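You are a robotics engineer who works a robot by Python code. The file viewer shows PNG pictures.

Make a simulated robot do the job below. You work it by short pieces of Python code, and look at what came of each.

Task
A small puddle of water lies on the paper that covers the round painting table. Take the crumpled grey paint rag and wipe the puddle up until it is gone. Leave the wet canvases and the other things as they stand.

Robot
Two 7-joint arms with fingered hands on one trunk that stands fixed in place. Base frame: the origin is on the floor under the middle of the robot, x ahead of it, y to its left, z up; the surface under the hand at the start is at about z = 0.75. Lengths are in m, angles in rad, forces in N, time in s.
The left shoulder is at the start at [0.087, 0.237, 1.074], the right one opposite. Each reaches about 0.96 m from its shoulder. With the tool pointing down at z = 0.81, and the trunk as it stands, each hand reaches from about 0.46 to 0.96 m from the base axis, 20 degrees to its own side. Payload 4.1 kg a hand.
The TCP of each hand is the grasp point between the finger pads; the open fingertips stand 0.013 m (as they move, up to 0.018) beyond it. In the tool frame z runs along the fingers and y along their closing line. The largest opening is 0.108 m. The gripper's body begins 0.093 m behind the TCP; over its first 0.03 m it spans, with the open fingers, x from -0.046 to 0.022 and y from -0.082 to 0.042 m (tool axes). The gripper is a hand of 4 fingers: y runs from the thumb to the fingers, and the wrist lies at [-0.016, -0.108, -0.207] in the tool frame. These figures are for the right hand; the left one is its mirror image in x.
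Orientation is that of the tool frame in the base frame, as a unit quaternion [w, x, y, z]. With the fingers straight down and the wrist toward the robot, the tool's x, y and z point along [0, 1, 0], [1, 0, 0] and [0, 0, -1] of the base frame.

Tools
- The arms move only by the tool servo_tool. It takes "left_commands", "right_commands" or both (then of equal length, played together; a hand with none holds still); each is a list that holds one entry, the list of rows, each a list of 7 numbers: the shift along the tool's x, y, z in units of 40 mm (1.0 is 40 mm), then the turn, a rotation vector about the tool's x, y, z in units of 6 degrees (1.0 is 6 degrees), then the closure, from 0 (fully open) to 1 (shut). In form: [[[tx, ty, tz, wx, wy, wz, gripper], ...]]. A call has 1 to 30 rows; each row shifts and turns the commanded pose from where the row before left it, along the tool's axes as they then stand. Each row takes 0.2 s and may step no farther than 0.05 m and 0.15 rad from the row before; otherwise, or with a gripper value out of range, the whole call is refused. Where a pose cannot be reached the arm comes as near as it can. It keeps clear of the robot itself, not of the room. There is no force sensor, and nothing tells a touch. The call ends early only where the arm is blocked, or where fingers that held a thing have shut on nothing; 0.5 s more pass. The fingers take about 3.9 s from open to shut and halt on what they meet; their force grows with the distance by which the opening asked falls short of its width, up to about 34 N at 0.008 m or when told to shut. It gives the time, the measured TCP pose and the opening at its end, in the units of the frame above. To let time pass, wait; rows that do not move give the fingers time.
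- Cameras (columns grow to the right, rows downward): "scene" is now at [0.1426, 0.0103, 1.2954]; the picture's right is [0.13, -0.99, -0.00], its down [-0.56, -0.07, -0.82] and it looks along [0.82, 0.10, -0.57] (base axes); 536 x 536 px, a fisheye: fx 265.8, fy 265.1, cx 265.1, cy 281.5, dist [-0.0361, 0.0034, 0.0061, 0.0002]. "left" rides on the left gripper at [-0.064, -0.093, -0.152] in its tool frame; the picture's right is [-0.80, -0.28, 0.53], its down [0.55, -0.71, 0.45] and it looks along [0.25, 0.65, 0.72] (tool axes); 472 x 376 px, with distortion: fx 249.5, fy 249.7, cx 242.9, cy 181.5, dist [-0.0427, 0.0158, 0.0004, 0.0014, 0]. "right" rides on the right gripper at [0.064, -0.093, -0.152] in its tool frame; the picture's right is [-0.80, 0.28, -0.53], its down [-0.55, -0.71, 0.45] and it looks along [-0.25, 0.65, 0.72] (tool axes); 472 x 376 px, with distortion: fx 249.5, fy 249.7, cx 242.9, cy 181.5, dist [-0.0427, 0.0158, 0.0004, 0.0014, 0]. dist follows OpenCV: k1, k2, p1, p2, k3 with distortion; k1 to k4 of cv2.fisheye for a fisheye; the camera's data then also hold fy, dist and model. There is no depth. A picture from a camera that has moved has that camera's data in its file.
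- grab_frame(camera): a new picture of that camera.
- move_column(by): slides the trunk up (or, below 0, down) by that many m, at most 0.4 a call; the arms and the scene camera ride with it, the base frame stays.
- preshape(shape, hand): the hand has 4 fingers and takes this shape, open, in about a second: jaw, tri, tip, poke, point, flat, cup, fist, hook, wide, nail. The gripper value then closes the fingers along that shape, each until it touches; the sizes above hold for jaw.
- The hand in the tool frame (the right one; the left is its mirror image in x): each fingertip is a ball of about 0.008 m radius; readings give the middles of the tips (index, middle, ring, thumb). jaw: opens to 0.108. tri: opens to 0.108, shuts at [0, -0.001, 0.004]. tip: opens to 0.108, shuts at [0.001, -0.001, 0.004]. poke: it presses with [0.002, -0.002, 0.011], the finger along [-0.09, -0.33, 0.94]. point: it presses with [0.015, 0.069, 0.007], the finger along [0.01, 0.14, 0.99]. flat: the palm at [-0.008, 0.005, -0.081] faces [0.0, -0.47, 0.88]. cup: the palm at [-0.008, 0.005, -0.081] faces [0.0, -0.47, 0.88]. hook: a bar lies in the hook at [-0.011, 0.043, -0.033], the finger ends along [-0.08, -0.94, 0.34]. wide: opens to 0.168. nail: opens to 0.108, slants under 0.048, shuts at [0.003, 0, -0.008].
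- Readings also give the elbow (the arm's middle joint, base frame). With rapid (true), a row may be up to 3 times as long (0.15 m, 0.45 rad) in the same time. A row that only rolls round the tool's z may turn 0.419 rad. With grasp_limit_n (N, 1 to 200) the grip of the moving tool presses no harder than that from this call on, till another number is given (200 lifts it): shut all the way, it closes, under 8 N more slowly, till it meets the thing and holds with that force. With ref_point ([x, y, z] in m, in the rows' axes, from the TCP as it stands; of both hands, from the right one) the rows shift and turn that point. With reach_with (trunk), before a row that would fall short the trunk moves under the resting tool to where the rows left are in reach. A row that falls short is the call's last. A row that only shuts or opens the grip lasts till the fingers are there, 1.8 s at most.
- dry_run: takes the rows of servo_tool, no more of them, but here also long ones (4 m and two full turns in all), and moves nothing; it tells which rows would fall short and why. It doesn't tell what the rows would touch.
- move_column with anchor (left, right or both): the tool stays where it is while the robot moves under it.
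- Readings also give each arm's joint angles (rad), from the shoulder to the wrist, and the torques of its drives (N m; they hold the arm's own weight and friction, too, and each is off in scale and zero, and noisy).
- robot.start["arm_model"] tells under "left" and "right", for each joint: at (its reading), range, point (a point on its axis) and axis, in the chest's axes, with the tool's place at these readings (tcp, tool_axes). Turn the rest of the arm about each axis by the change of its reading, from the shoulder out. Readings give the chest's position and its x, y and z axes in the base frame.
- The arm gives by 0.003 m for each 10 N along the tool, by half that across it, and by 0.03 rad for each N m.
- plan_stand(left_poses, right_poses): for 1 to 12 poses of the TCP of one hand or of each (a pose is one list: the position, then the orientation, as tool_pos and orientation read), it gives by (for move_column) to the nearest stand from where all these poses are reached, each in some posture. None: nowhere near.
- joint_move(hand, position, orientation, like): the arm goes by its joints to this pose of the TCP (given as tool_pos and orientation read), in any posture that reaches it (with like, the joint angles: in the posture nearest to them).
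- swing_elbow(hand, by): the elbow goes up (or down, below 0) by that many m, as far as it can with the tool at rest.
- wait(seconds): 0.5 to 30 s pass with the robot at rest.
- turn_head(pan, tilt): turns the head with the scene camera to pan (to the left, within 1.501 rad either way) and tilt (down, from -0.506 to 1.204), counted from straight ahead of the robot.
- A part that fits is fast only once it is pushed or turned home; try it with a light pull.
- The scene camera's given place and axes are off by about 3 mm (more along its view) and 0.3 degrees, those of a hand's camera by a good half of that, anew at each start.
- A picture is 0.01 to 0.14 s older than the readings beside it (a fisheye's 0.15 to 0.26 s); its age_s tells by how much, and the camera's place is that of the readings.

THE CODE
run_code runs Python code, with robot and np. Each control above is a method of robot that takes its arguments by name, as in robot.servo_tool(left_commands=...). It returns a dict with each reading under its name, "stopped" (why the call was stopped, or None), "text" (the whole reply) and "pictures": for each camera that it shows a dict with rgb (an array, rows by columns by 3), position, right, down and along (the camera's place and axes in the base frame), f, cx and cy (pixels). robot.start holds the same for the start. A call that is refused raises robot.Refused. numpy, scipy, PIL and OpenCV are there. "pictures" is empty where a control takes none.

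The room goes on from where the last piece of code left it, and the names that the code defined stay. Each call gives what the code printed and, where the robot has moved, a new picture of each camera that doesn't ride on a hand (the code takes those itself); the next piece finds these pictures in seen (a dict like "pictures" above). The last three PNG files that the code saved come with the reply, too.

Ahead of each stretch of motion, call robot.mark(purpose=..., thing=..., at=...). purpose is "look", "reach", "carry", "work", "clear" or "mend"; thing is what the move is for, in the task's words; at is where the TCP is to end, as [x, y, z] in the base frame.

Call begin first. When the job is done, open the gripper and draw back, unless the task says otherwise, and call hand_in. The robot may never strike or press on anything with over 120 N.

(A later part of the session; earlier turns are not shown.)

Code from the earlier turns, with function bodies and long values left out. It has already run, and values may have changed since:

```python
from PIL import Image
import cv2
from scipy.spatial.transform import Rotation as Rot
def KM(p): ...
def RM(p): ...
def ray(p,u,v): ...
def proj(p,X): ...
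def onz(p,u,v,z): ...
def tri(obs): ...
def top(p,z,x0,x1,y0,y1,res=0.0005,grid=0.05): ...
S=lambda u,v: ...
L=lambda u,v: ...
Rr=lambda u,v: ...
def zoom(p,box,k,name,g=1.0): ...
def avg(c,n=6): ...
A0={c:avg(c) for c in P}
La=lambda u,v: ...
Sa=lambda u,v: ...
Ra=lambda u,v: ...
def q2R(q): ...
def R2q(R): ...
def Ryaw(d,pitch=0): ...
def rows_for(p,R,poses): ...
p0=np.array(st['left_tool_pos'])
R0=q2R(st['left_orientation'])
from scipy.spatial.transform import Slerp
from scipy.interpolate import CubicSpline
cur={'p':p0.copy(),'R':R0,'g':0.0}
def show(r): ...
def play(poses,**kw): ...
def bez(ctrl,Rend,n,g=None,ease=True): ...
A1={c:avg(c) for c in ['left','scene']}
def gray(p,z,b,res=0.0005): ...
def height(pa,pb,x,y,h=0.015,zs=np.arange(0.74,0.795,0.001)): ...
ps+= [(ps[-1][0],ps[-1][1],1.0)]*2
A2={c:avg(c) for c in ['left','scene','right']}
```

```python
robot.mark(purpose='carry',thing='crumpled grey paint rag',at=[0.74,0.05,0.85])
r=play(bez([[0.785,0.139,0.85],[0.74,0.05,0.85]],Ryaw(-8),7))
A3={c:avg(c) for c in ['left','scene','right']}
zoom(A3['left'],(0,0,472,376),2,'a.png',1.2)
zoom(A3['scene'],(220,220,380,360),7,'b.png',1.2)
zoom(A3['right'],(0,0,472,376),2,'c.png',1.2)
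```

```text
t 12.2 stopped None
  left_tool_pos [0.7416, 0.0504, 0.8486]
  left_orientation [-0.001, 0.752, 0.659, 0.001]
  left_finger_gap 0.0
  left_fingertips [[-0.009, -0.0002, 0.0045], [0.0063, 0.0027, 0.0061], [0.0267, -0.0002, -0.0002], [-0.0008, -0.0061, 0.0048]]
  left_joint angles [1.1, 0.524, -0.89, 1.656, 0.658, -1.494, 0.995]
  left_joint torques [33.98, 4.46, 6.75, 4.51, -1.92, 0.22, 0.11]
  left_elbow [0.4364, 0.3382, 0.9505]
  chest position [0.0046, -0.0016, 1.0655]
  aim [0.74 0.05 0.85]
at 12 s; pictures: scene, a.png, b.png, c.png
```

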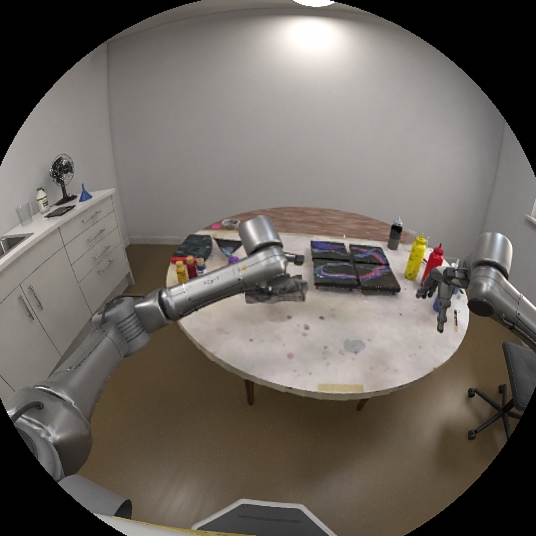

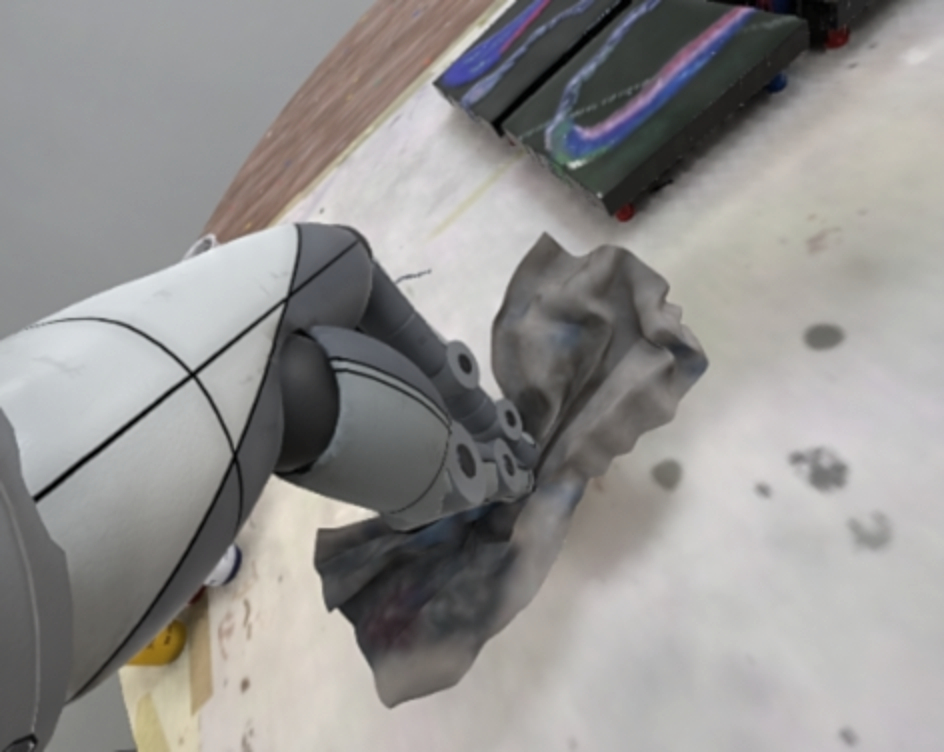

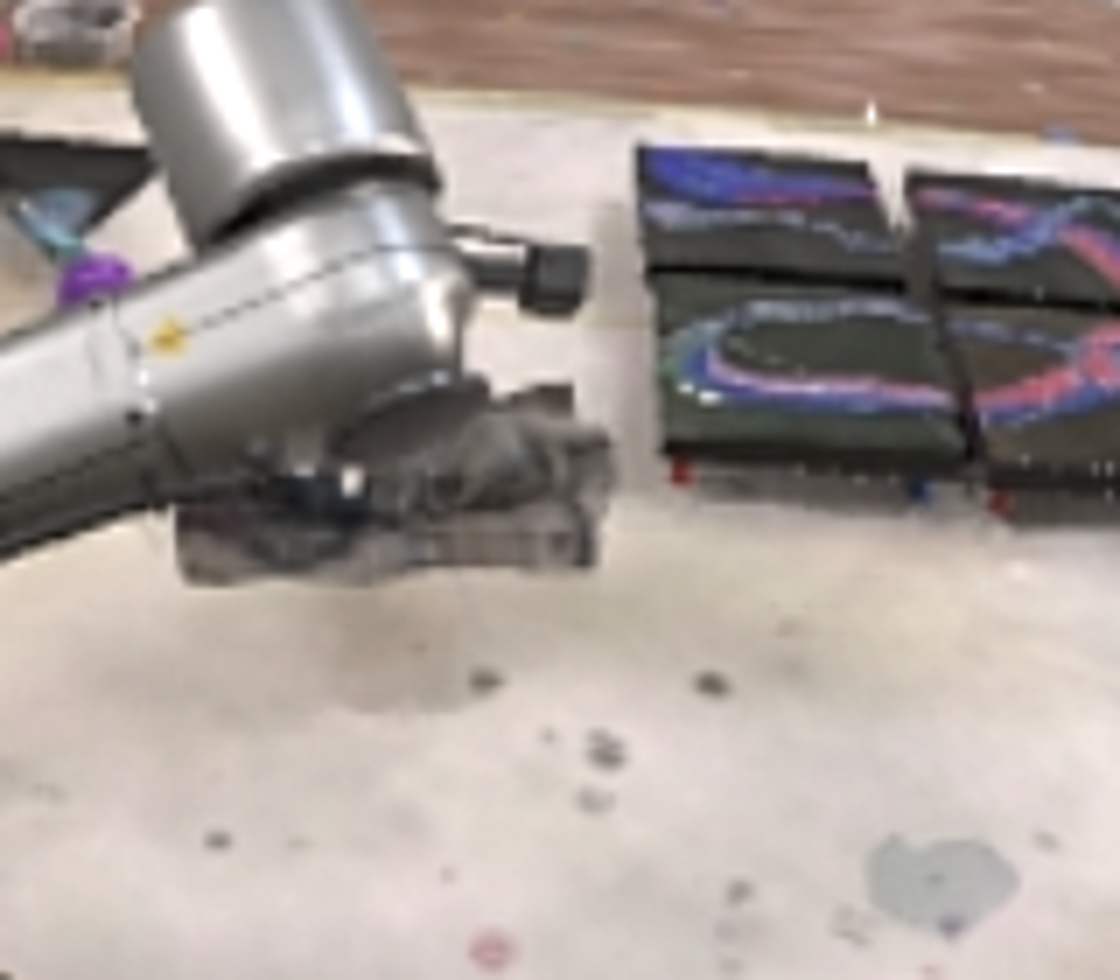

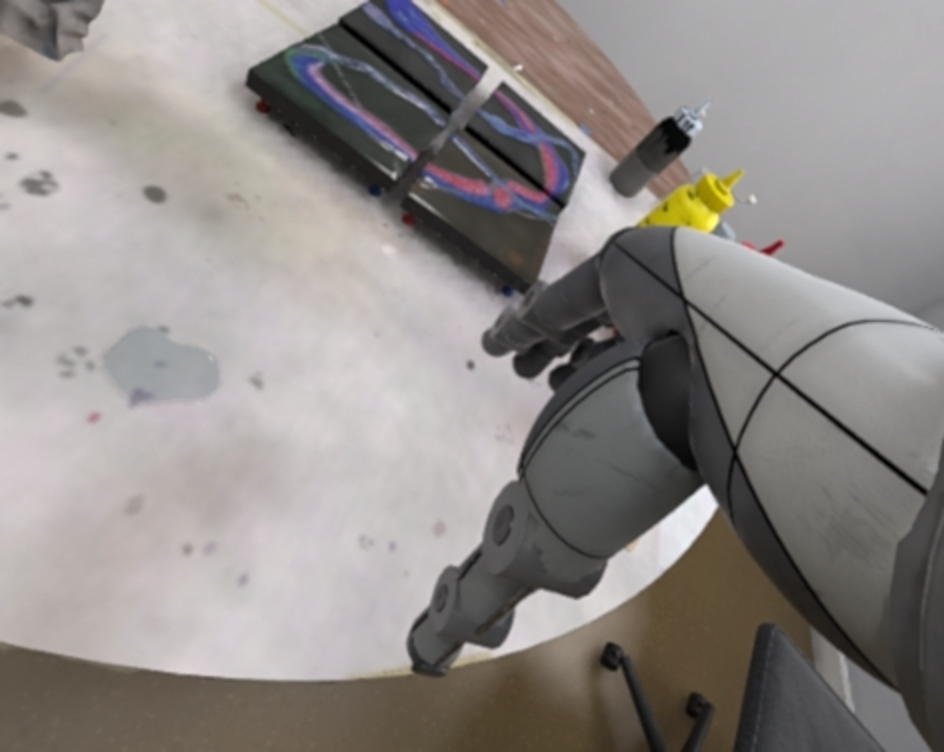

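```python
L3=lambda u,v:(A3['left'],(u+.5)/2-.5,(v+.5)/2-.5)
print(tri([L3(823,336),L(894,157),Rr(154,194)]),tri([L3(667,474),L(771,246),Rr(11,108)]),tri([L3(763,490),L(840,247),Rr(11,157)]))
PC=np.array([0.637,-0.178,0]); yaw=-35
eu=np.array([np.cos(np.radians(yaw)),np.sin(np.radians(yaw)),0]); ev=np.array([-eu[1],eu[0],0]); ez=np.array([0,0,1.])
W=lambda a,b,z: PC+a*eu+b*ev+z*ez
tgt=W(-0.06,0,0.771)
robot.mark(purpose='carry',thing='crumpled grey paint rag',at=list(map(float,tgt)))
r=play(bez([W(-0.065,0.02,0.85),tgt],Ryaw(yaw),10))
A4={c:avg(c) for c in ['left','scene','right']}
zoom(A4['left'],(0,0,472,376),2,'a.png',1.2)
zoom(A4['right'],(0,0,472,376),2,'c.png',1.2)
```

```text
(array([ 0.74595429, -0.08984612,  0.75341426]), [0.0015, 0.0019, 0.0014]) (array([0.73906408, 0.00845135, 0.75360778]), [0.0016, 0.002, 0.001]) (array([ 0.70726983, -0.02018858,  0.75292906]), [0.0013, 0.0022, 0.0015])
t 14.7 stopped None
  left_tool_pos [0.5891, -0.1427, 0.7725]
  left_orientation [0.0, 0.887, 0.462, -0.001]
  left_finger_gap 0.0
  left_fingertips [[-0.009, -0.0002, 0.0045], [0.0063, 0.0027, 0.0061], [0.0267, -0.0002, -0.0002], [-0.0008, -0.0061, 0.0048]]
  left_joint angles [1.044, 0.279, -1.126, 1.812, 0.562, -1.405, 0.96]
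  left_joint torques [28.59, 2.4, 6.24, 5.15, -1.86, 0.51, 0.16]
  left_elbow [0.4267, 0.2518, 0.8934]
  chest position [0.0036, -0.0014, 1.0672]
  aim [ 0.5879 -0.1436  0.771 ]
at 15 s; pictures: scene, a.png, c.png
```

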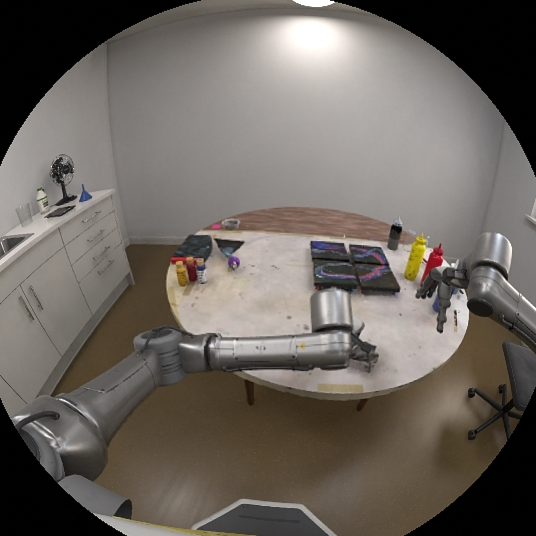

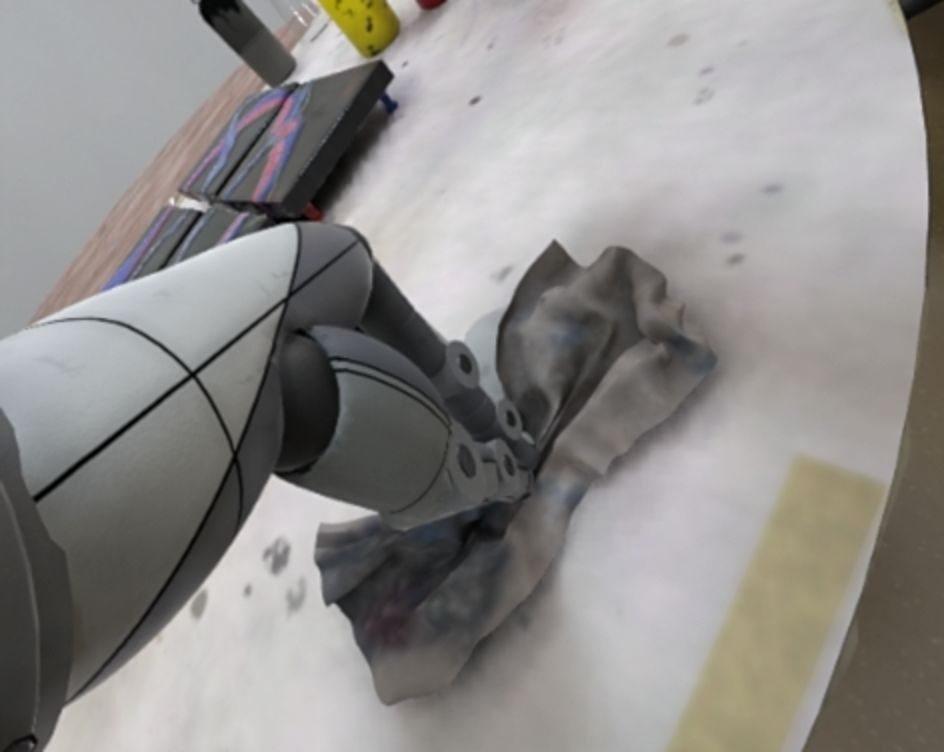

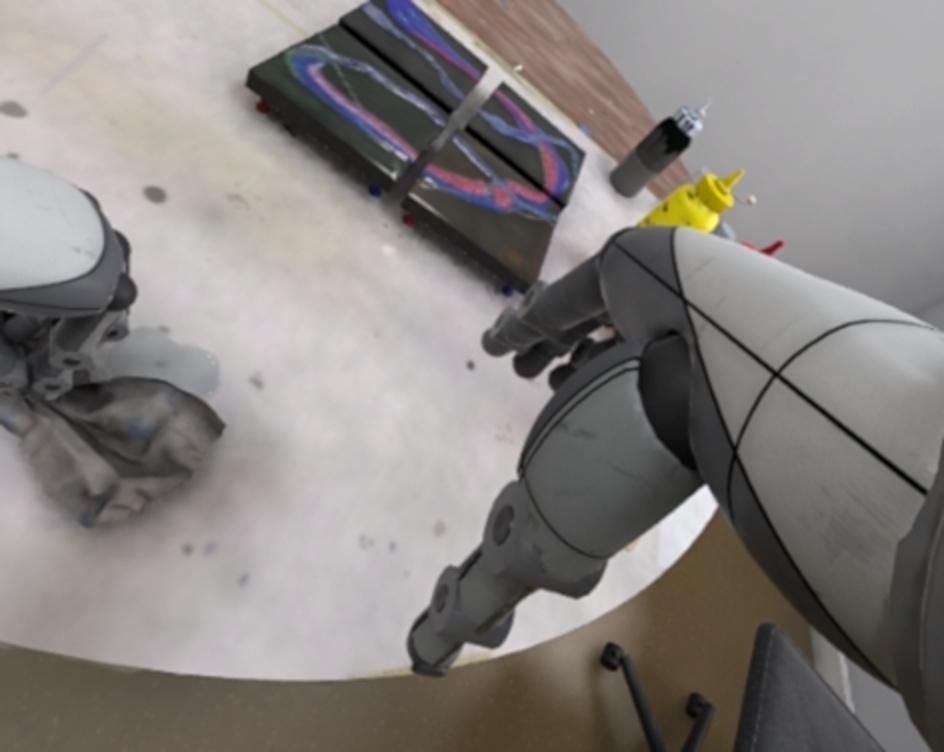

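```python
tgt=W(0.075,0,0.768)
robot.mark(purpose='work',thing='puddle of water',at=list(map(float,tgt)))
ps=[(W(a,0,0.768),Ryaw(yaw),1.0) for a in np.linspace(-0.06,0.075,15)[1:]]
r=play(ps)
A5={c:avg(c) for c in ['left','scene','right']}
zoom(A5['left'],(0,0,472,376),2,'a.png',1.2)
zoom(A5['right'],(0,0,472,376),2,'c.png',1.2)
```

```text
t 18.2 stopped None
  left_tool_pos [0.6993, -0.2192, 0.7683]
  left_orientation [-0.001, 0.887, 0.462, 0.001]
  left_finger_gap 0.0
  left_fingertips [[-0.009, -0.0002, 0.0045], [0.0063, 0.0027, 0.0061], [0.0267, -0.0002, -0.0002], [-0.0008, -0.0061, 0.0048]]
  left_joint angles [1.243, 0.051, -1.114, 1.187, 0.702, -1.134, 0.761]
  left_joint torques [32.95, 3.31, 5.34, 5.04, -1.72, 0.63, 0.15]
  left_elbow [0.438, 0.1489, 0.9486]
  chest position [0.0047, -0.0036, 1.0668]
  aim [ 0.6984 -0.221   0.768 ]
at 18 s; pictures: scene, a.png, c.png
```

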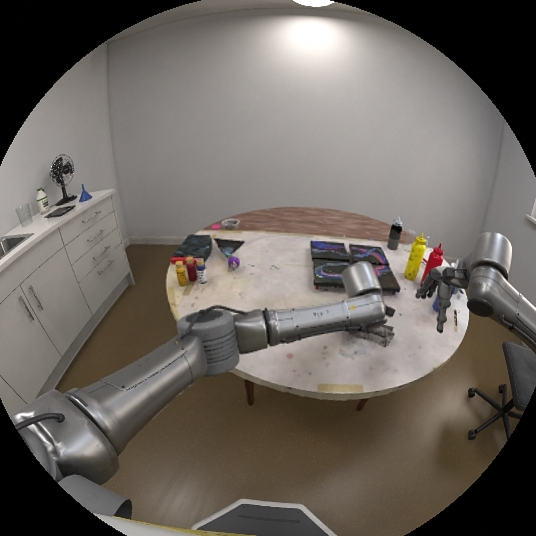

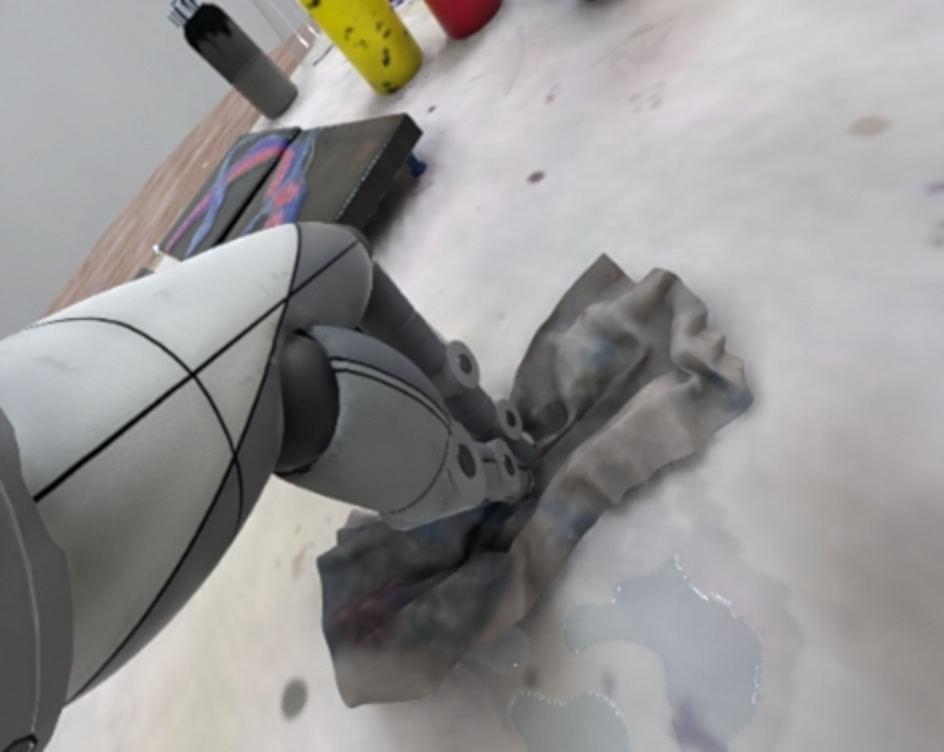

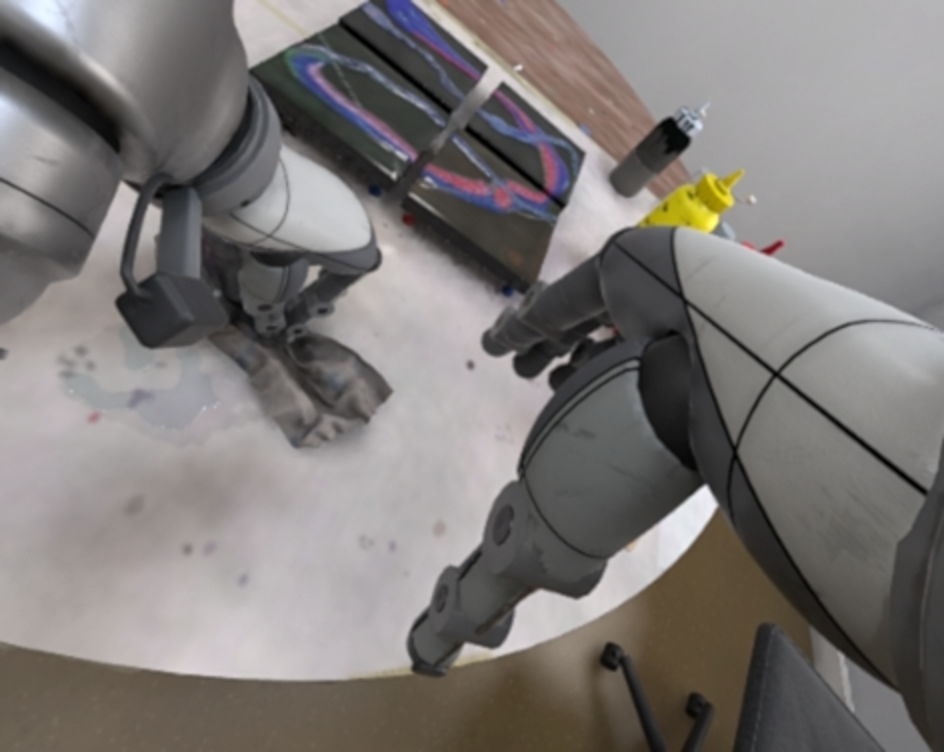

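```python
B=(0.52,0.78,-0.32,-0.04)
def maps(A):
    ims=[np.clip(top(A[c],0.753,*B,res=0.0004)*1.15,0,255).astype(np.uint8) for c in ['left','right']]
    Image.fromarray(np.hstack(ims)).save('a.png')
    ds=[]
    for c in ['scene','right']:
        a=top(A[c],0.753,*B,res=0.0004,grid=0).astype(float)+1;b=top(A0[c],0.753,*B,res=0.0004,grid=0).astype(float)+1
        q=a/b; q/=np.median(q.reshape(-1,3),0); ds.append(np.clip(128+(q-1)*700,0,255).astype(np.uint8))
    Image.fromarray(np.hstack(ds)).save('b.png')
maps(A5)
```

```text
at 18 s; pictures: a.png, b.png
```

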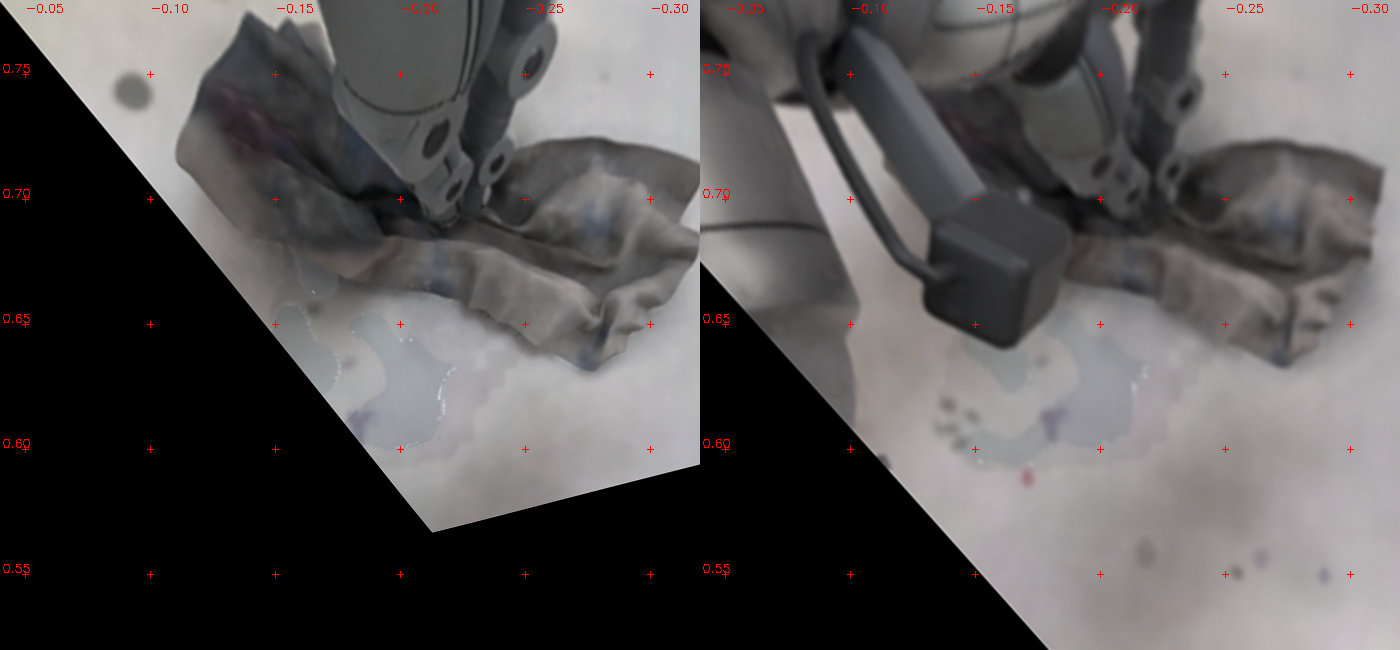

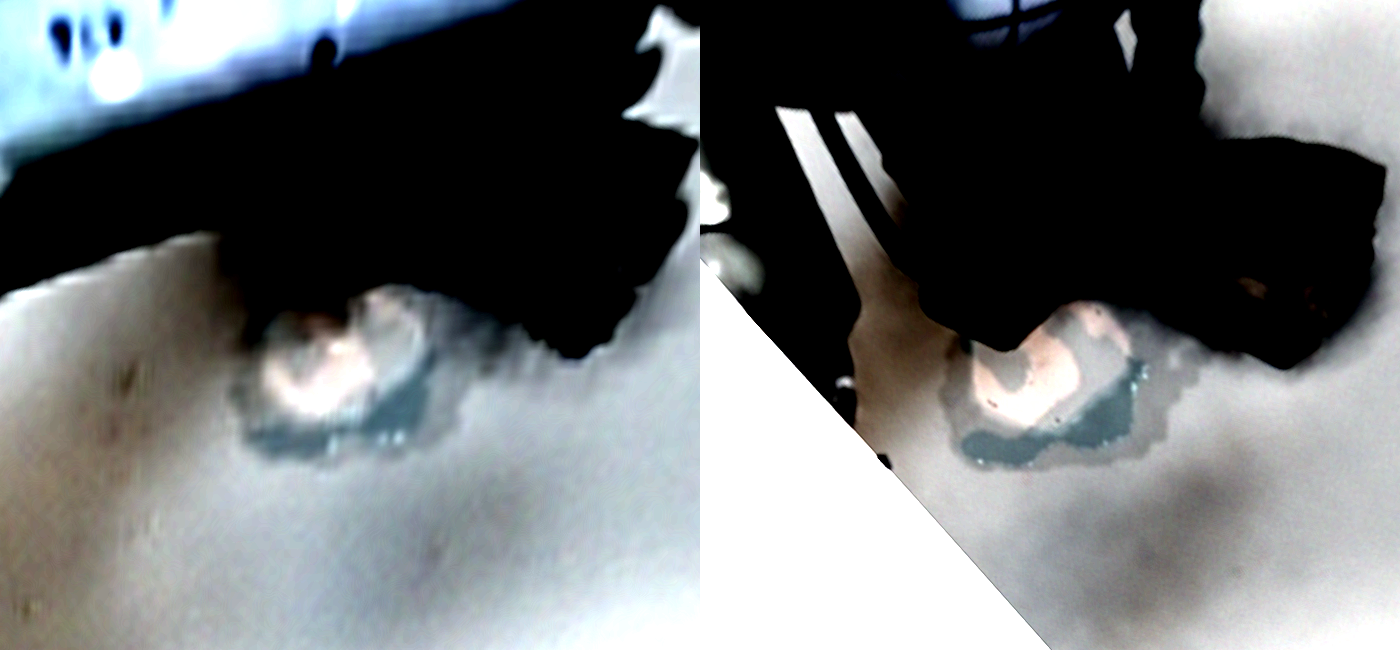

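```python
def path(pts,step,z):
    pts=np.array(pts,float); s=np.r_[0,np.cumsum(np.linalg.norm(np.diff(pts,axis=0),axis=1))]
    cs=CubicSpline(s,pts); d=cs(np.linspace(0,s[-1],2000)); l=np.r_[0,np.cumsum(np.linalg.norm(np.diff(d,axis=0),axis=1))]
    n=int(np.ceil(l[-1]/step)); u=np.linspace(0,l[-1],n+1)[1:]
    return [(W(np.interp(t,l,d[:,0]),np.interp(t,l,d[:,1]),z),Ryaw(yaw),1.0) for t in u]
th=np.linspace(0.9,4*np.pi+np.pi,40); rad=np.interp(th,[0.9,2*np.pi,5*np.pi],[0.058,0.04,0.015])
pts=[(0.075,0)]+[(0.005+r_*np.cos(t),-0.008-0.85*r_*np.sin(t)) for t,r_ in zip(th,rad)]
ps=path(pts,0.0098,0.767); print(len(ps))
robot.mark(purpose='work',thing='puddle of water',at=list(map(float,ps[-1][0])))
r=play(ps[:30]); M1={c:robot.grab_frame(camera=c)['pictures'][c] for c in ['left','right']}
if not r['stopped']: r=play(ps[30:60])
A6={c:avg(c) for c in ['left','scene','right']}
Image.fromarray(np.vstack([np.hstack([M['left']['rgb'],M['right']['rgb']]) for M in (M1,A6)])).resize((1416,1128),Image.BICUBIC).save('c.png')
maps(A6)
```

```text
56
t 24.8 stopped None
  left_tool_pos [0.6749, -0.1976, 0.7674]
  left_orientation [-0.001, 0.887, 0.462, 0.001]
  left_finger_gap 0.0
  left_fingertips [[-0.009, -0.0002, 0.0045], [0.0063, 0.0027, 0.0061], [0.0267, -0.0002, -0.0002], [-0.0008, -0.0061, 0.0048]]
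  left_joint angles [1.183, 0.12, -1.114, 1.363, 0.653, -1.206, 0.815]
  left_joint torques [32.43, 2.88, 5.58, 4.31, -1.79, 0.59, 0.22]
  left_elbow [0.4383, 0.1806, 0.9287]
  chest position [0.0047, -0.0034, 1.0669]
  aim [ 0.6753 -0.1991  0.767 ]
t 30.6 stopped None
  left_tool_pos [0.6234, -0.1763, 0.7681]
  left_orientation [0.0, 0.887, 0.462, 0.002]
  left_finger_gap 0.0
  left_fingertips [[-0.009, -0.0002, 0.0045], [0.0063, 0.0027, 0.0061], [0.0267, -0.0002, -0.0002], [-0.0008, -0.0061, 0.0048]]
  left_joint angles [1.098, 0.192, -1.126, 1.616, 0.581, -1.325, 0.909]
  left_joint torques [31.46, 1.75, 6.0, 4.7, -1.64, 0.36, 0.05]
  left_elbow [0.4322, 0.2191, 0.9031]
  chest position [0.0044, -0.0025, 1.0662]
  aim [ 0.6242 -0.1788  0.767 ]
at 31 s; pictures: scene, c.png, a.png, b.png
```

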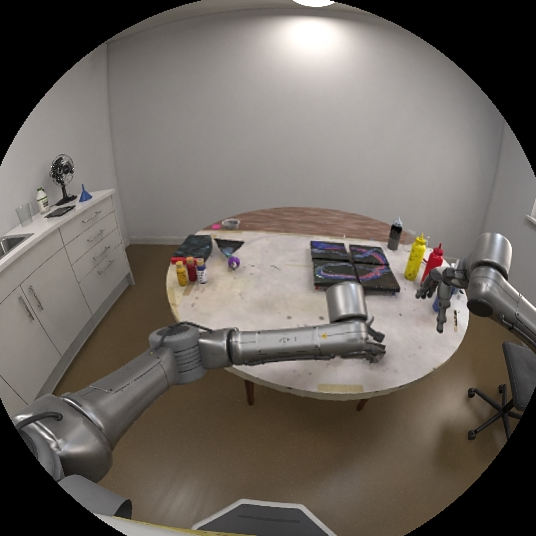

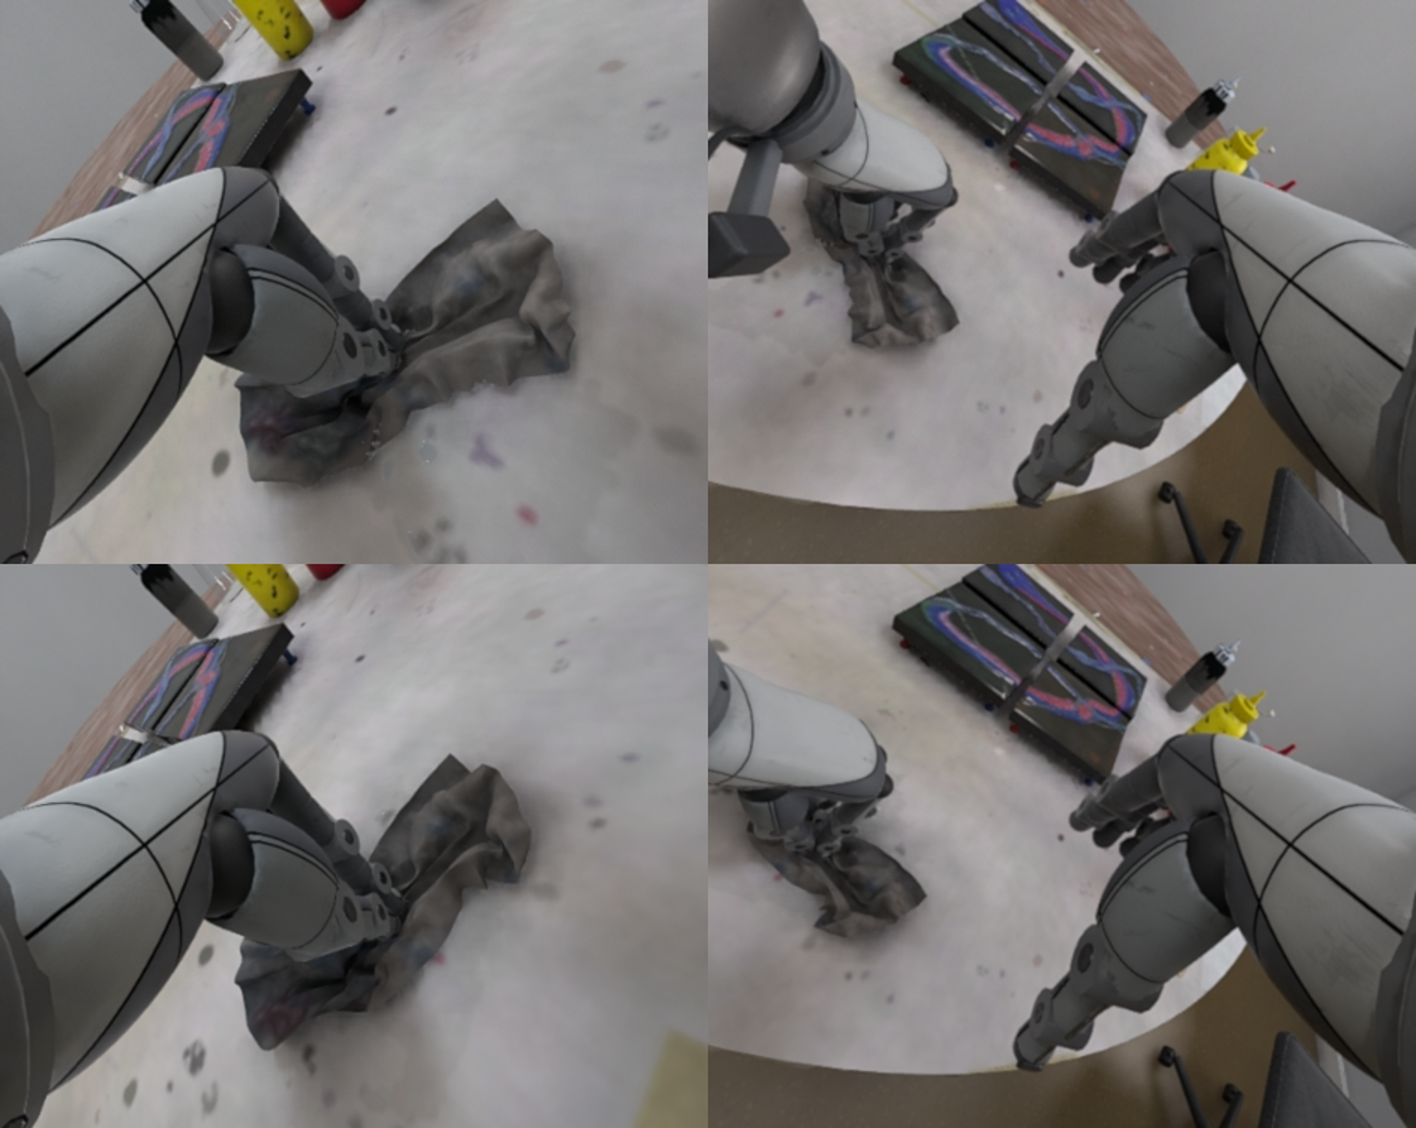

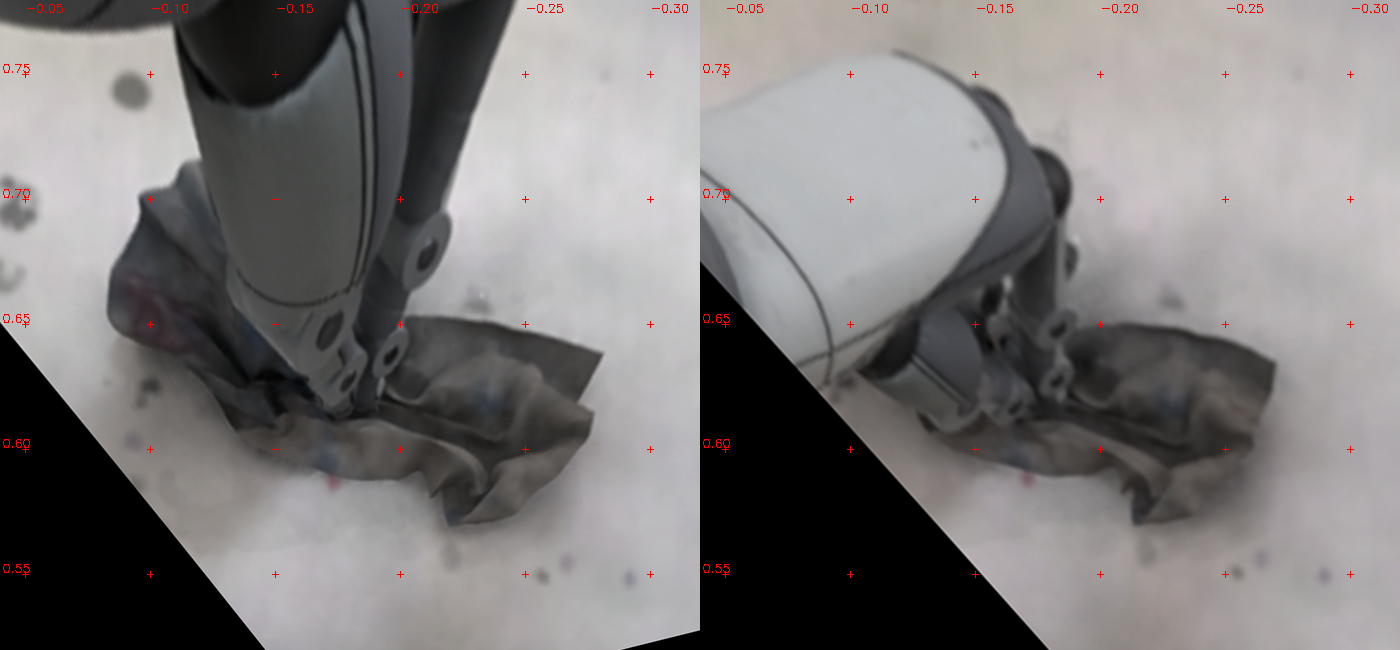

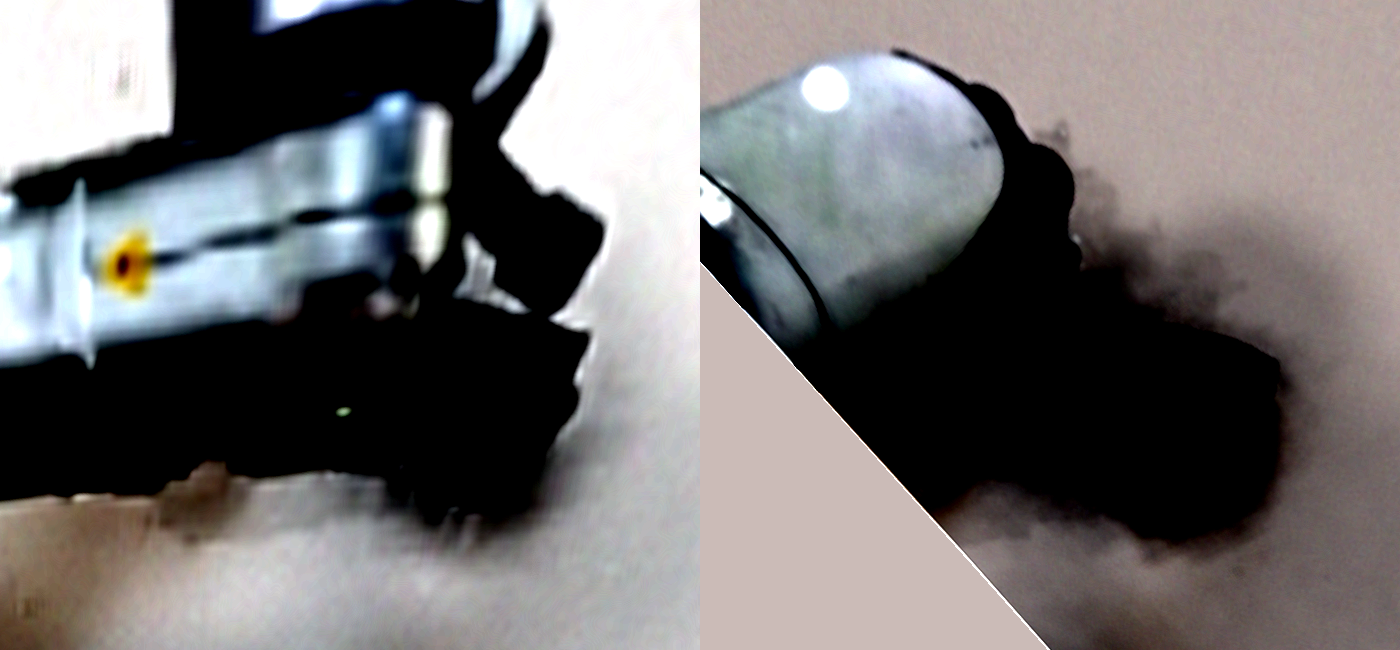

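```python
pts=[(-0.01,-0.008),(-0.02,0.018),(-0.042,0.022),(-0.052,0.0),(-0.035,-0.018),(-0.005,-0.005),(0.03,0.008),(0.085,0.005)]
ps=path(pts,0.009,0.767); print(len(ps))
robot.mark(purpose='work',thing='puddle of water',at=list(map(float,ps[-1][0])))
r=play(ps)
A7={c:avg(c) for c in ['left','scene','right']}
zoom(A7['left'],(172,120,472,376),4,'c.png',1.3)
maps(A7)
```

```text
26
t 36.4 stopped None
  left_tool_pos [0.7087, -0.221, 0.7679]
  left_orientation [-0.001, 0.887, 0.462, 0.001]
  left_finger_gap 0.0
  left_fingertips [[-0.009, -0.0002, 0.0045], [0.0063, 0.0027, 0.0061], [0.0267, -0.0002, -0.0002], [-0.0008, -0.0061, 0.0048]]
  left_joint angles [1.258, 0.03, -1.108, 1.124, 0.717, -1.107, 0.73]
  left_joint torques [34.02, 2.54, 4.97, 4.37, -1.71, 0.57, 0.19]
  left_elbow [0.4401, 0.1383, 0.9506]
  chest position [0.0047, -0.0026, 1.0674]
  aim [ 0.7095 -0.2227  0.767 ]
at 36 s; pictures: scene, c.png, a.png, b.png
```

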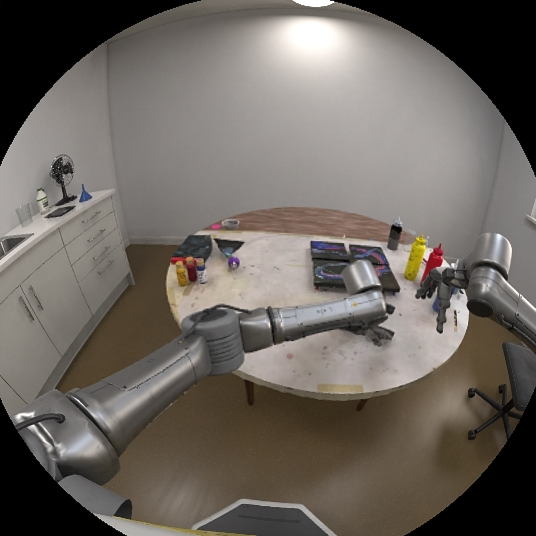

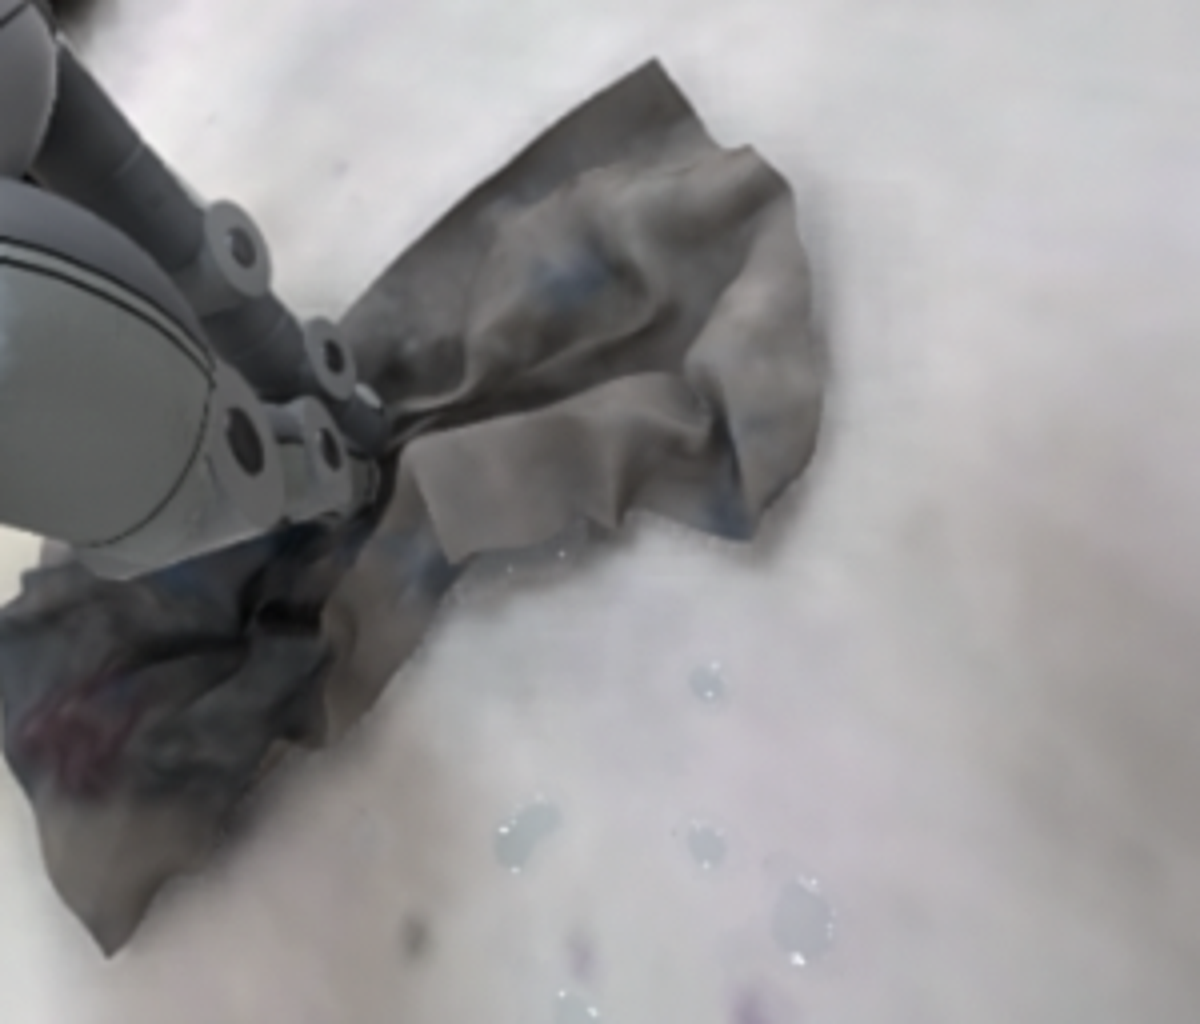

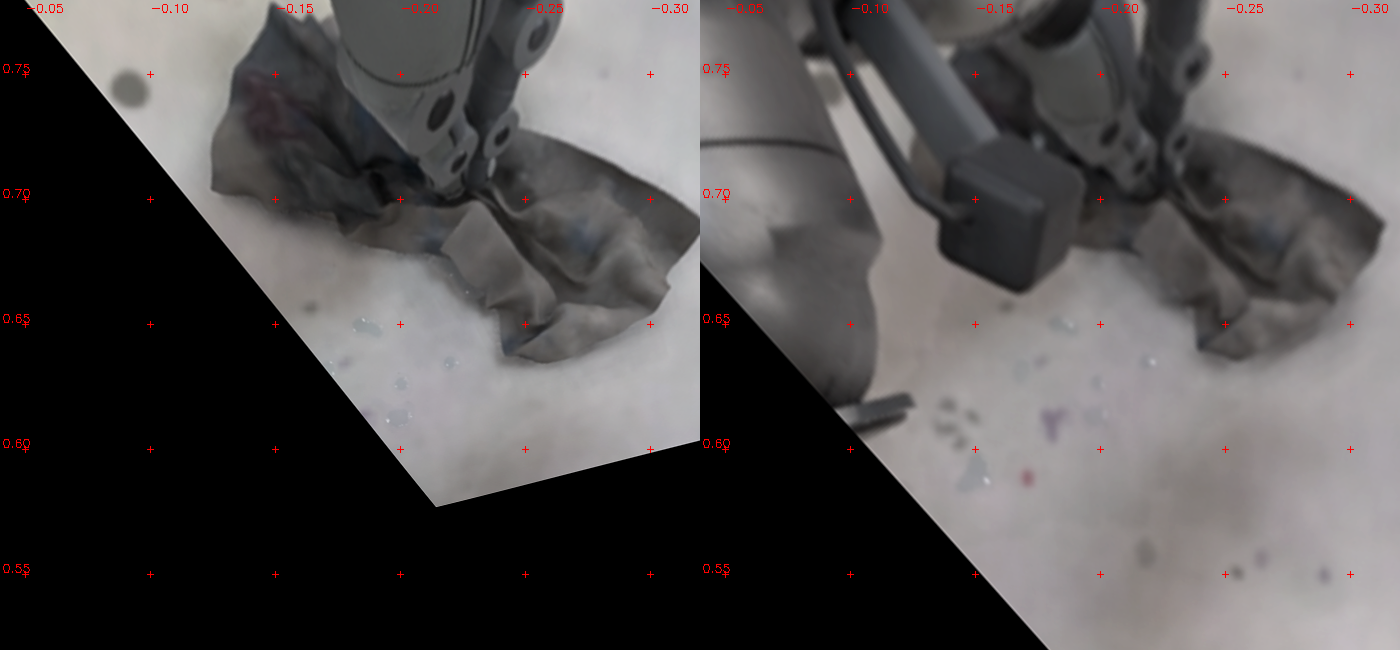

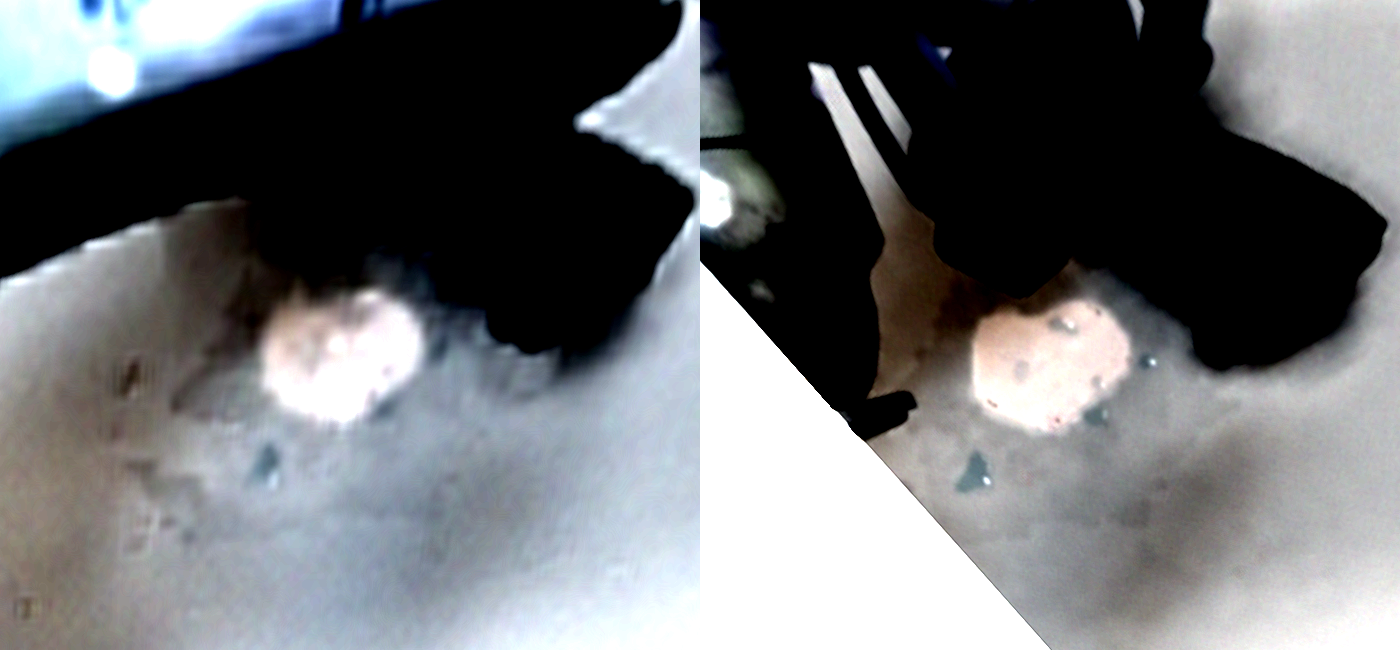

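```python
pts=[(0.085,0.005),(0.088,0.028),(0.068,0.042),(0.0,0.038),(-0.05,0.04),(-0.085,0.042)]
ps=path(pts,0.007,0.7715); print(len(ps))
robot.mark(purpose='work',thing='puddle of water',at=list(map(float,ps[-1][0])))
r=play(ps)
A8={c:avg(c) for c in ['left','scene','right']}
zoom(A8['left'],(172,80,472,376),4,'c.png',1.3)
maps(A8)
```

```text
30
t 42.9 stopped None
  left_tool_pos [0.5916, -0.0942, 0.7722]
  left_orientation [0.0, 0.887, 0.462, 0.002]
  left_finger_gap 0.0
  left_fingertips [[-0.009, -0.0002, 0.0045], [0.0063, 0.0027, 0.0061], [0.0267, -0.0002, -0.0002], [-0.0008, -0.0061, 0.0048]]
  left_joint angles [1.004, 0.391, -1.105, 1.911, 0.581, -1.4, 0.934]
  left_joint torques [29.55, 2.09, 6.59, 4.35, -1.72, 0.25, 0.13]
  left_elbow [0.4205, 0.2995, 0.8903]
  chest position [0.0049, -0.0028, 1.067]
  aim [ 0.5915 -0.0948  0.7715]
at 43 s; pictures: scene, c.png, a.png, b.png
```

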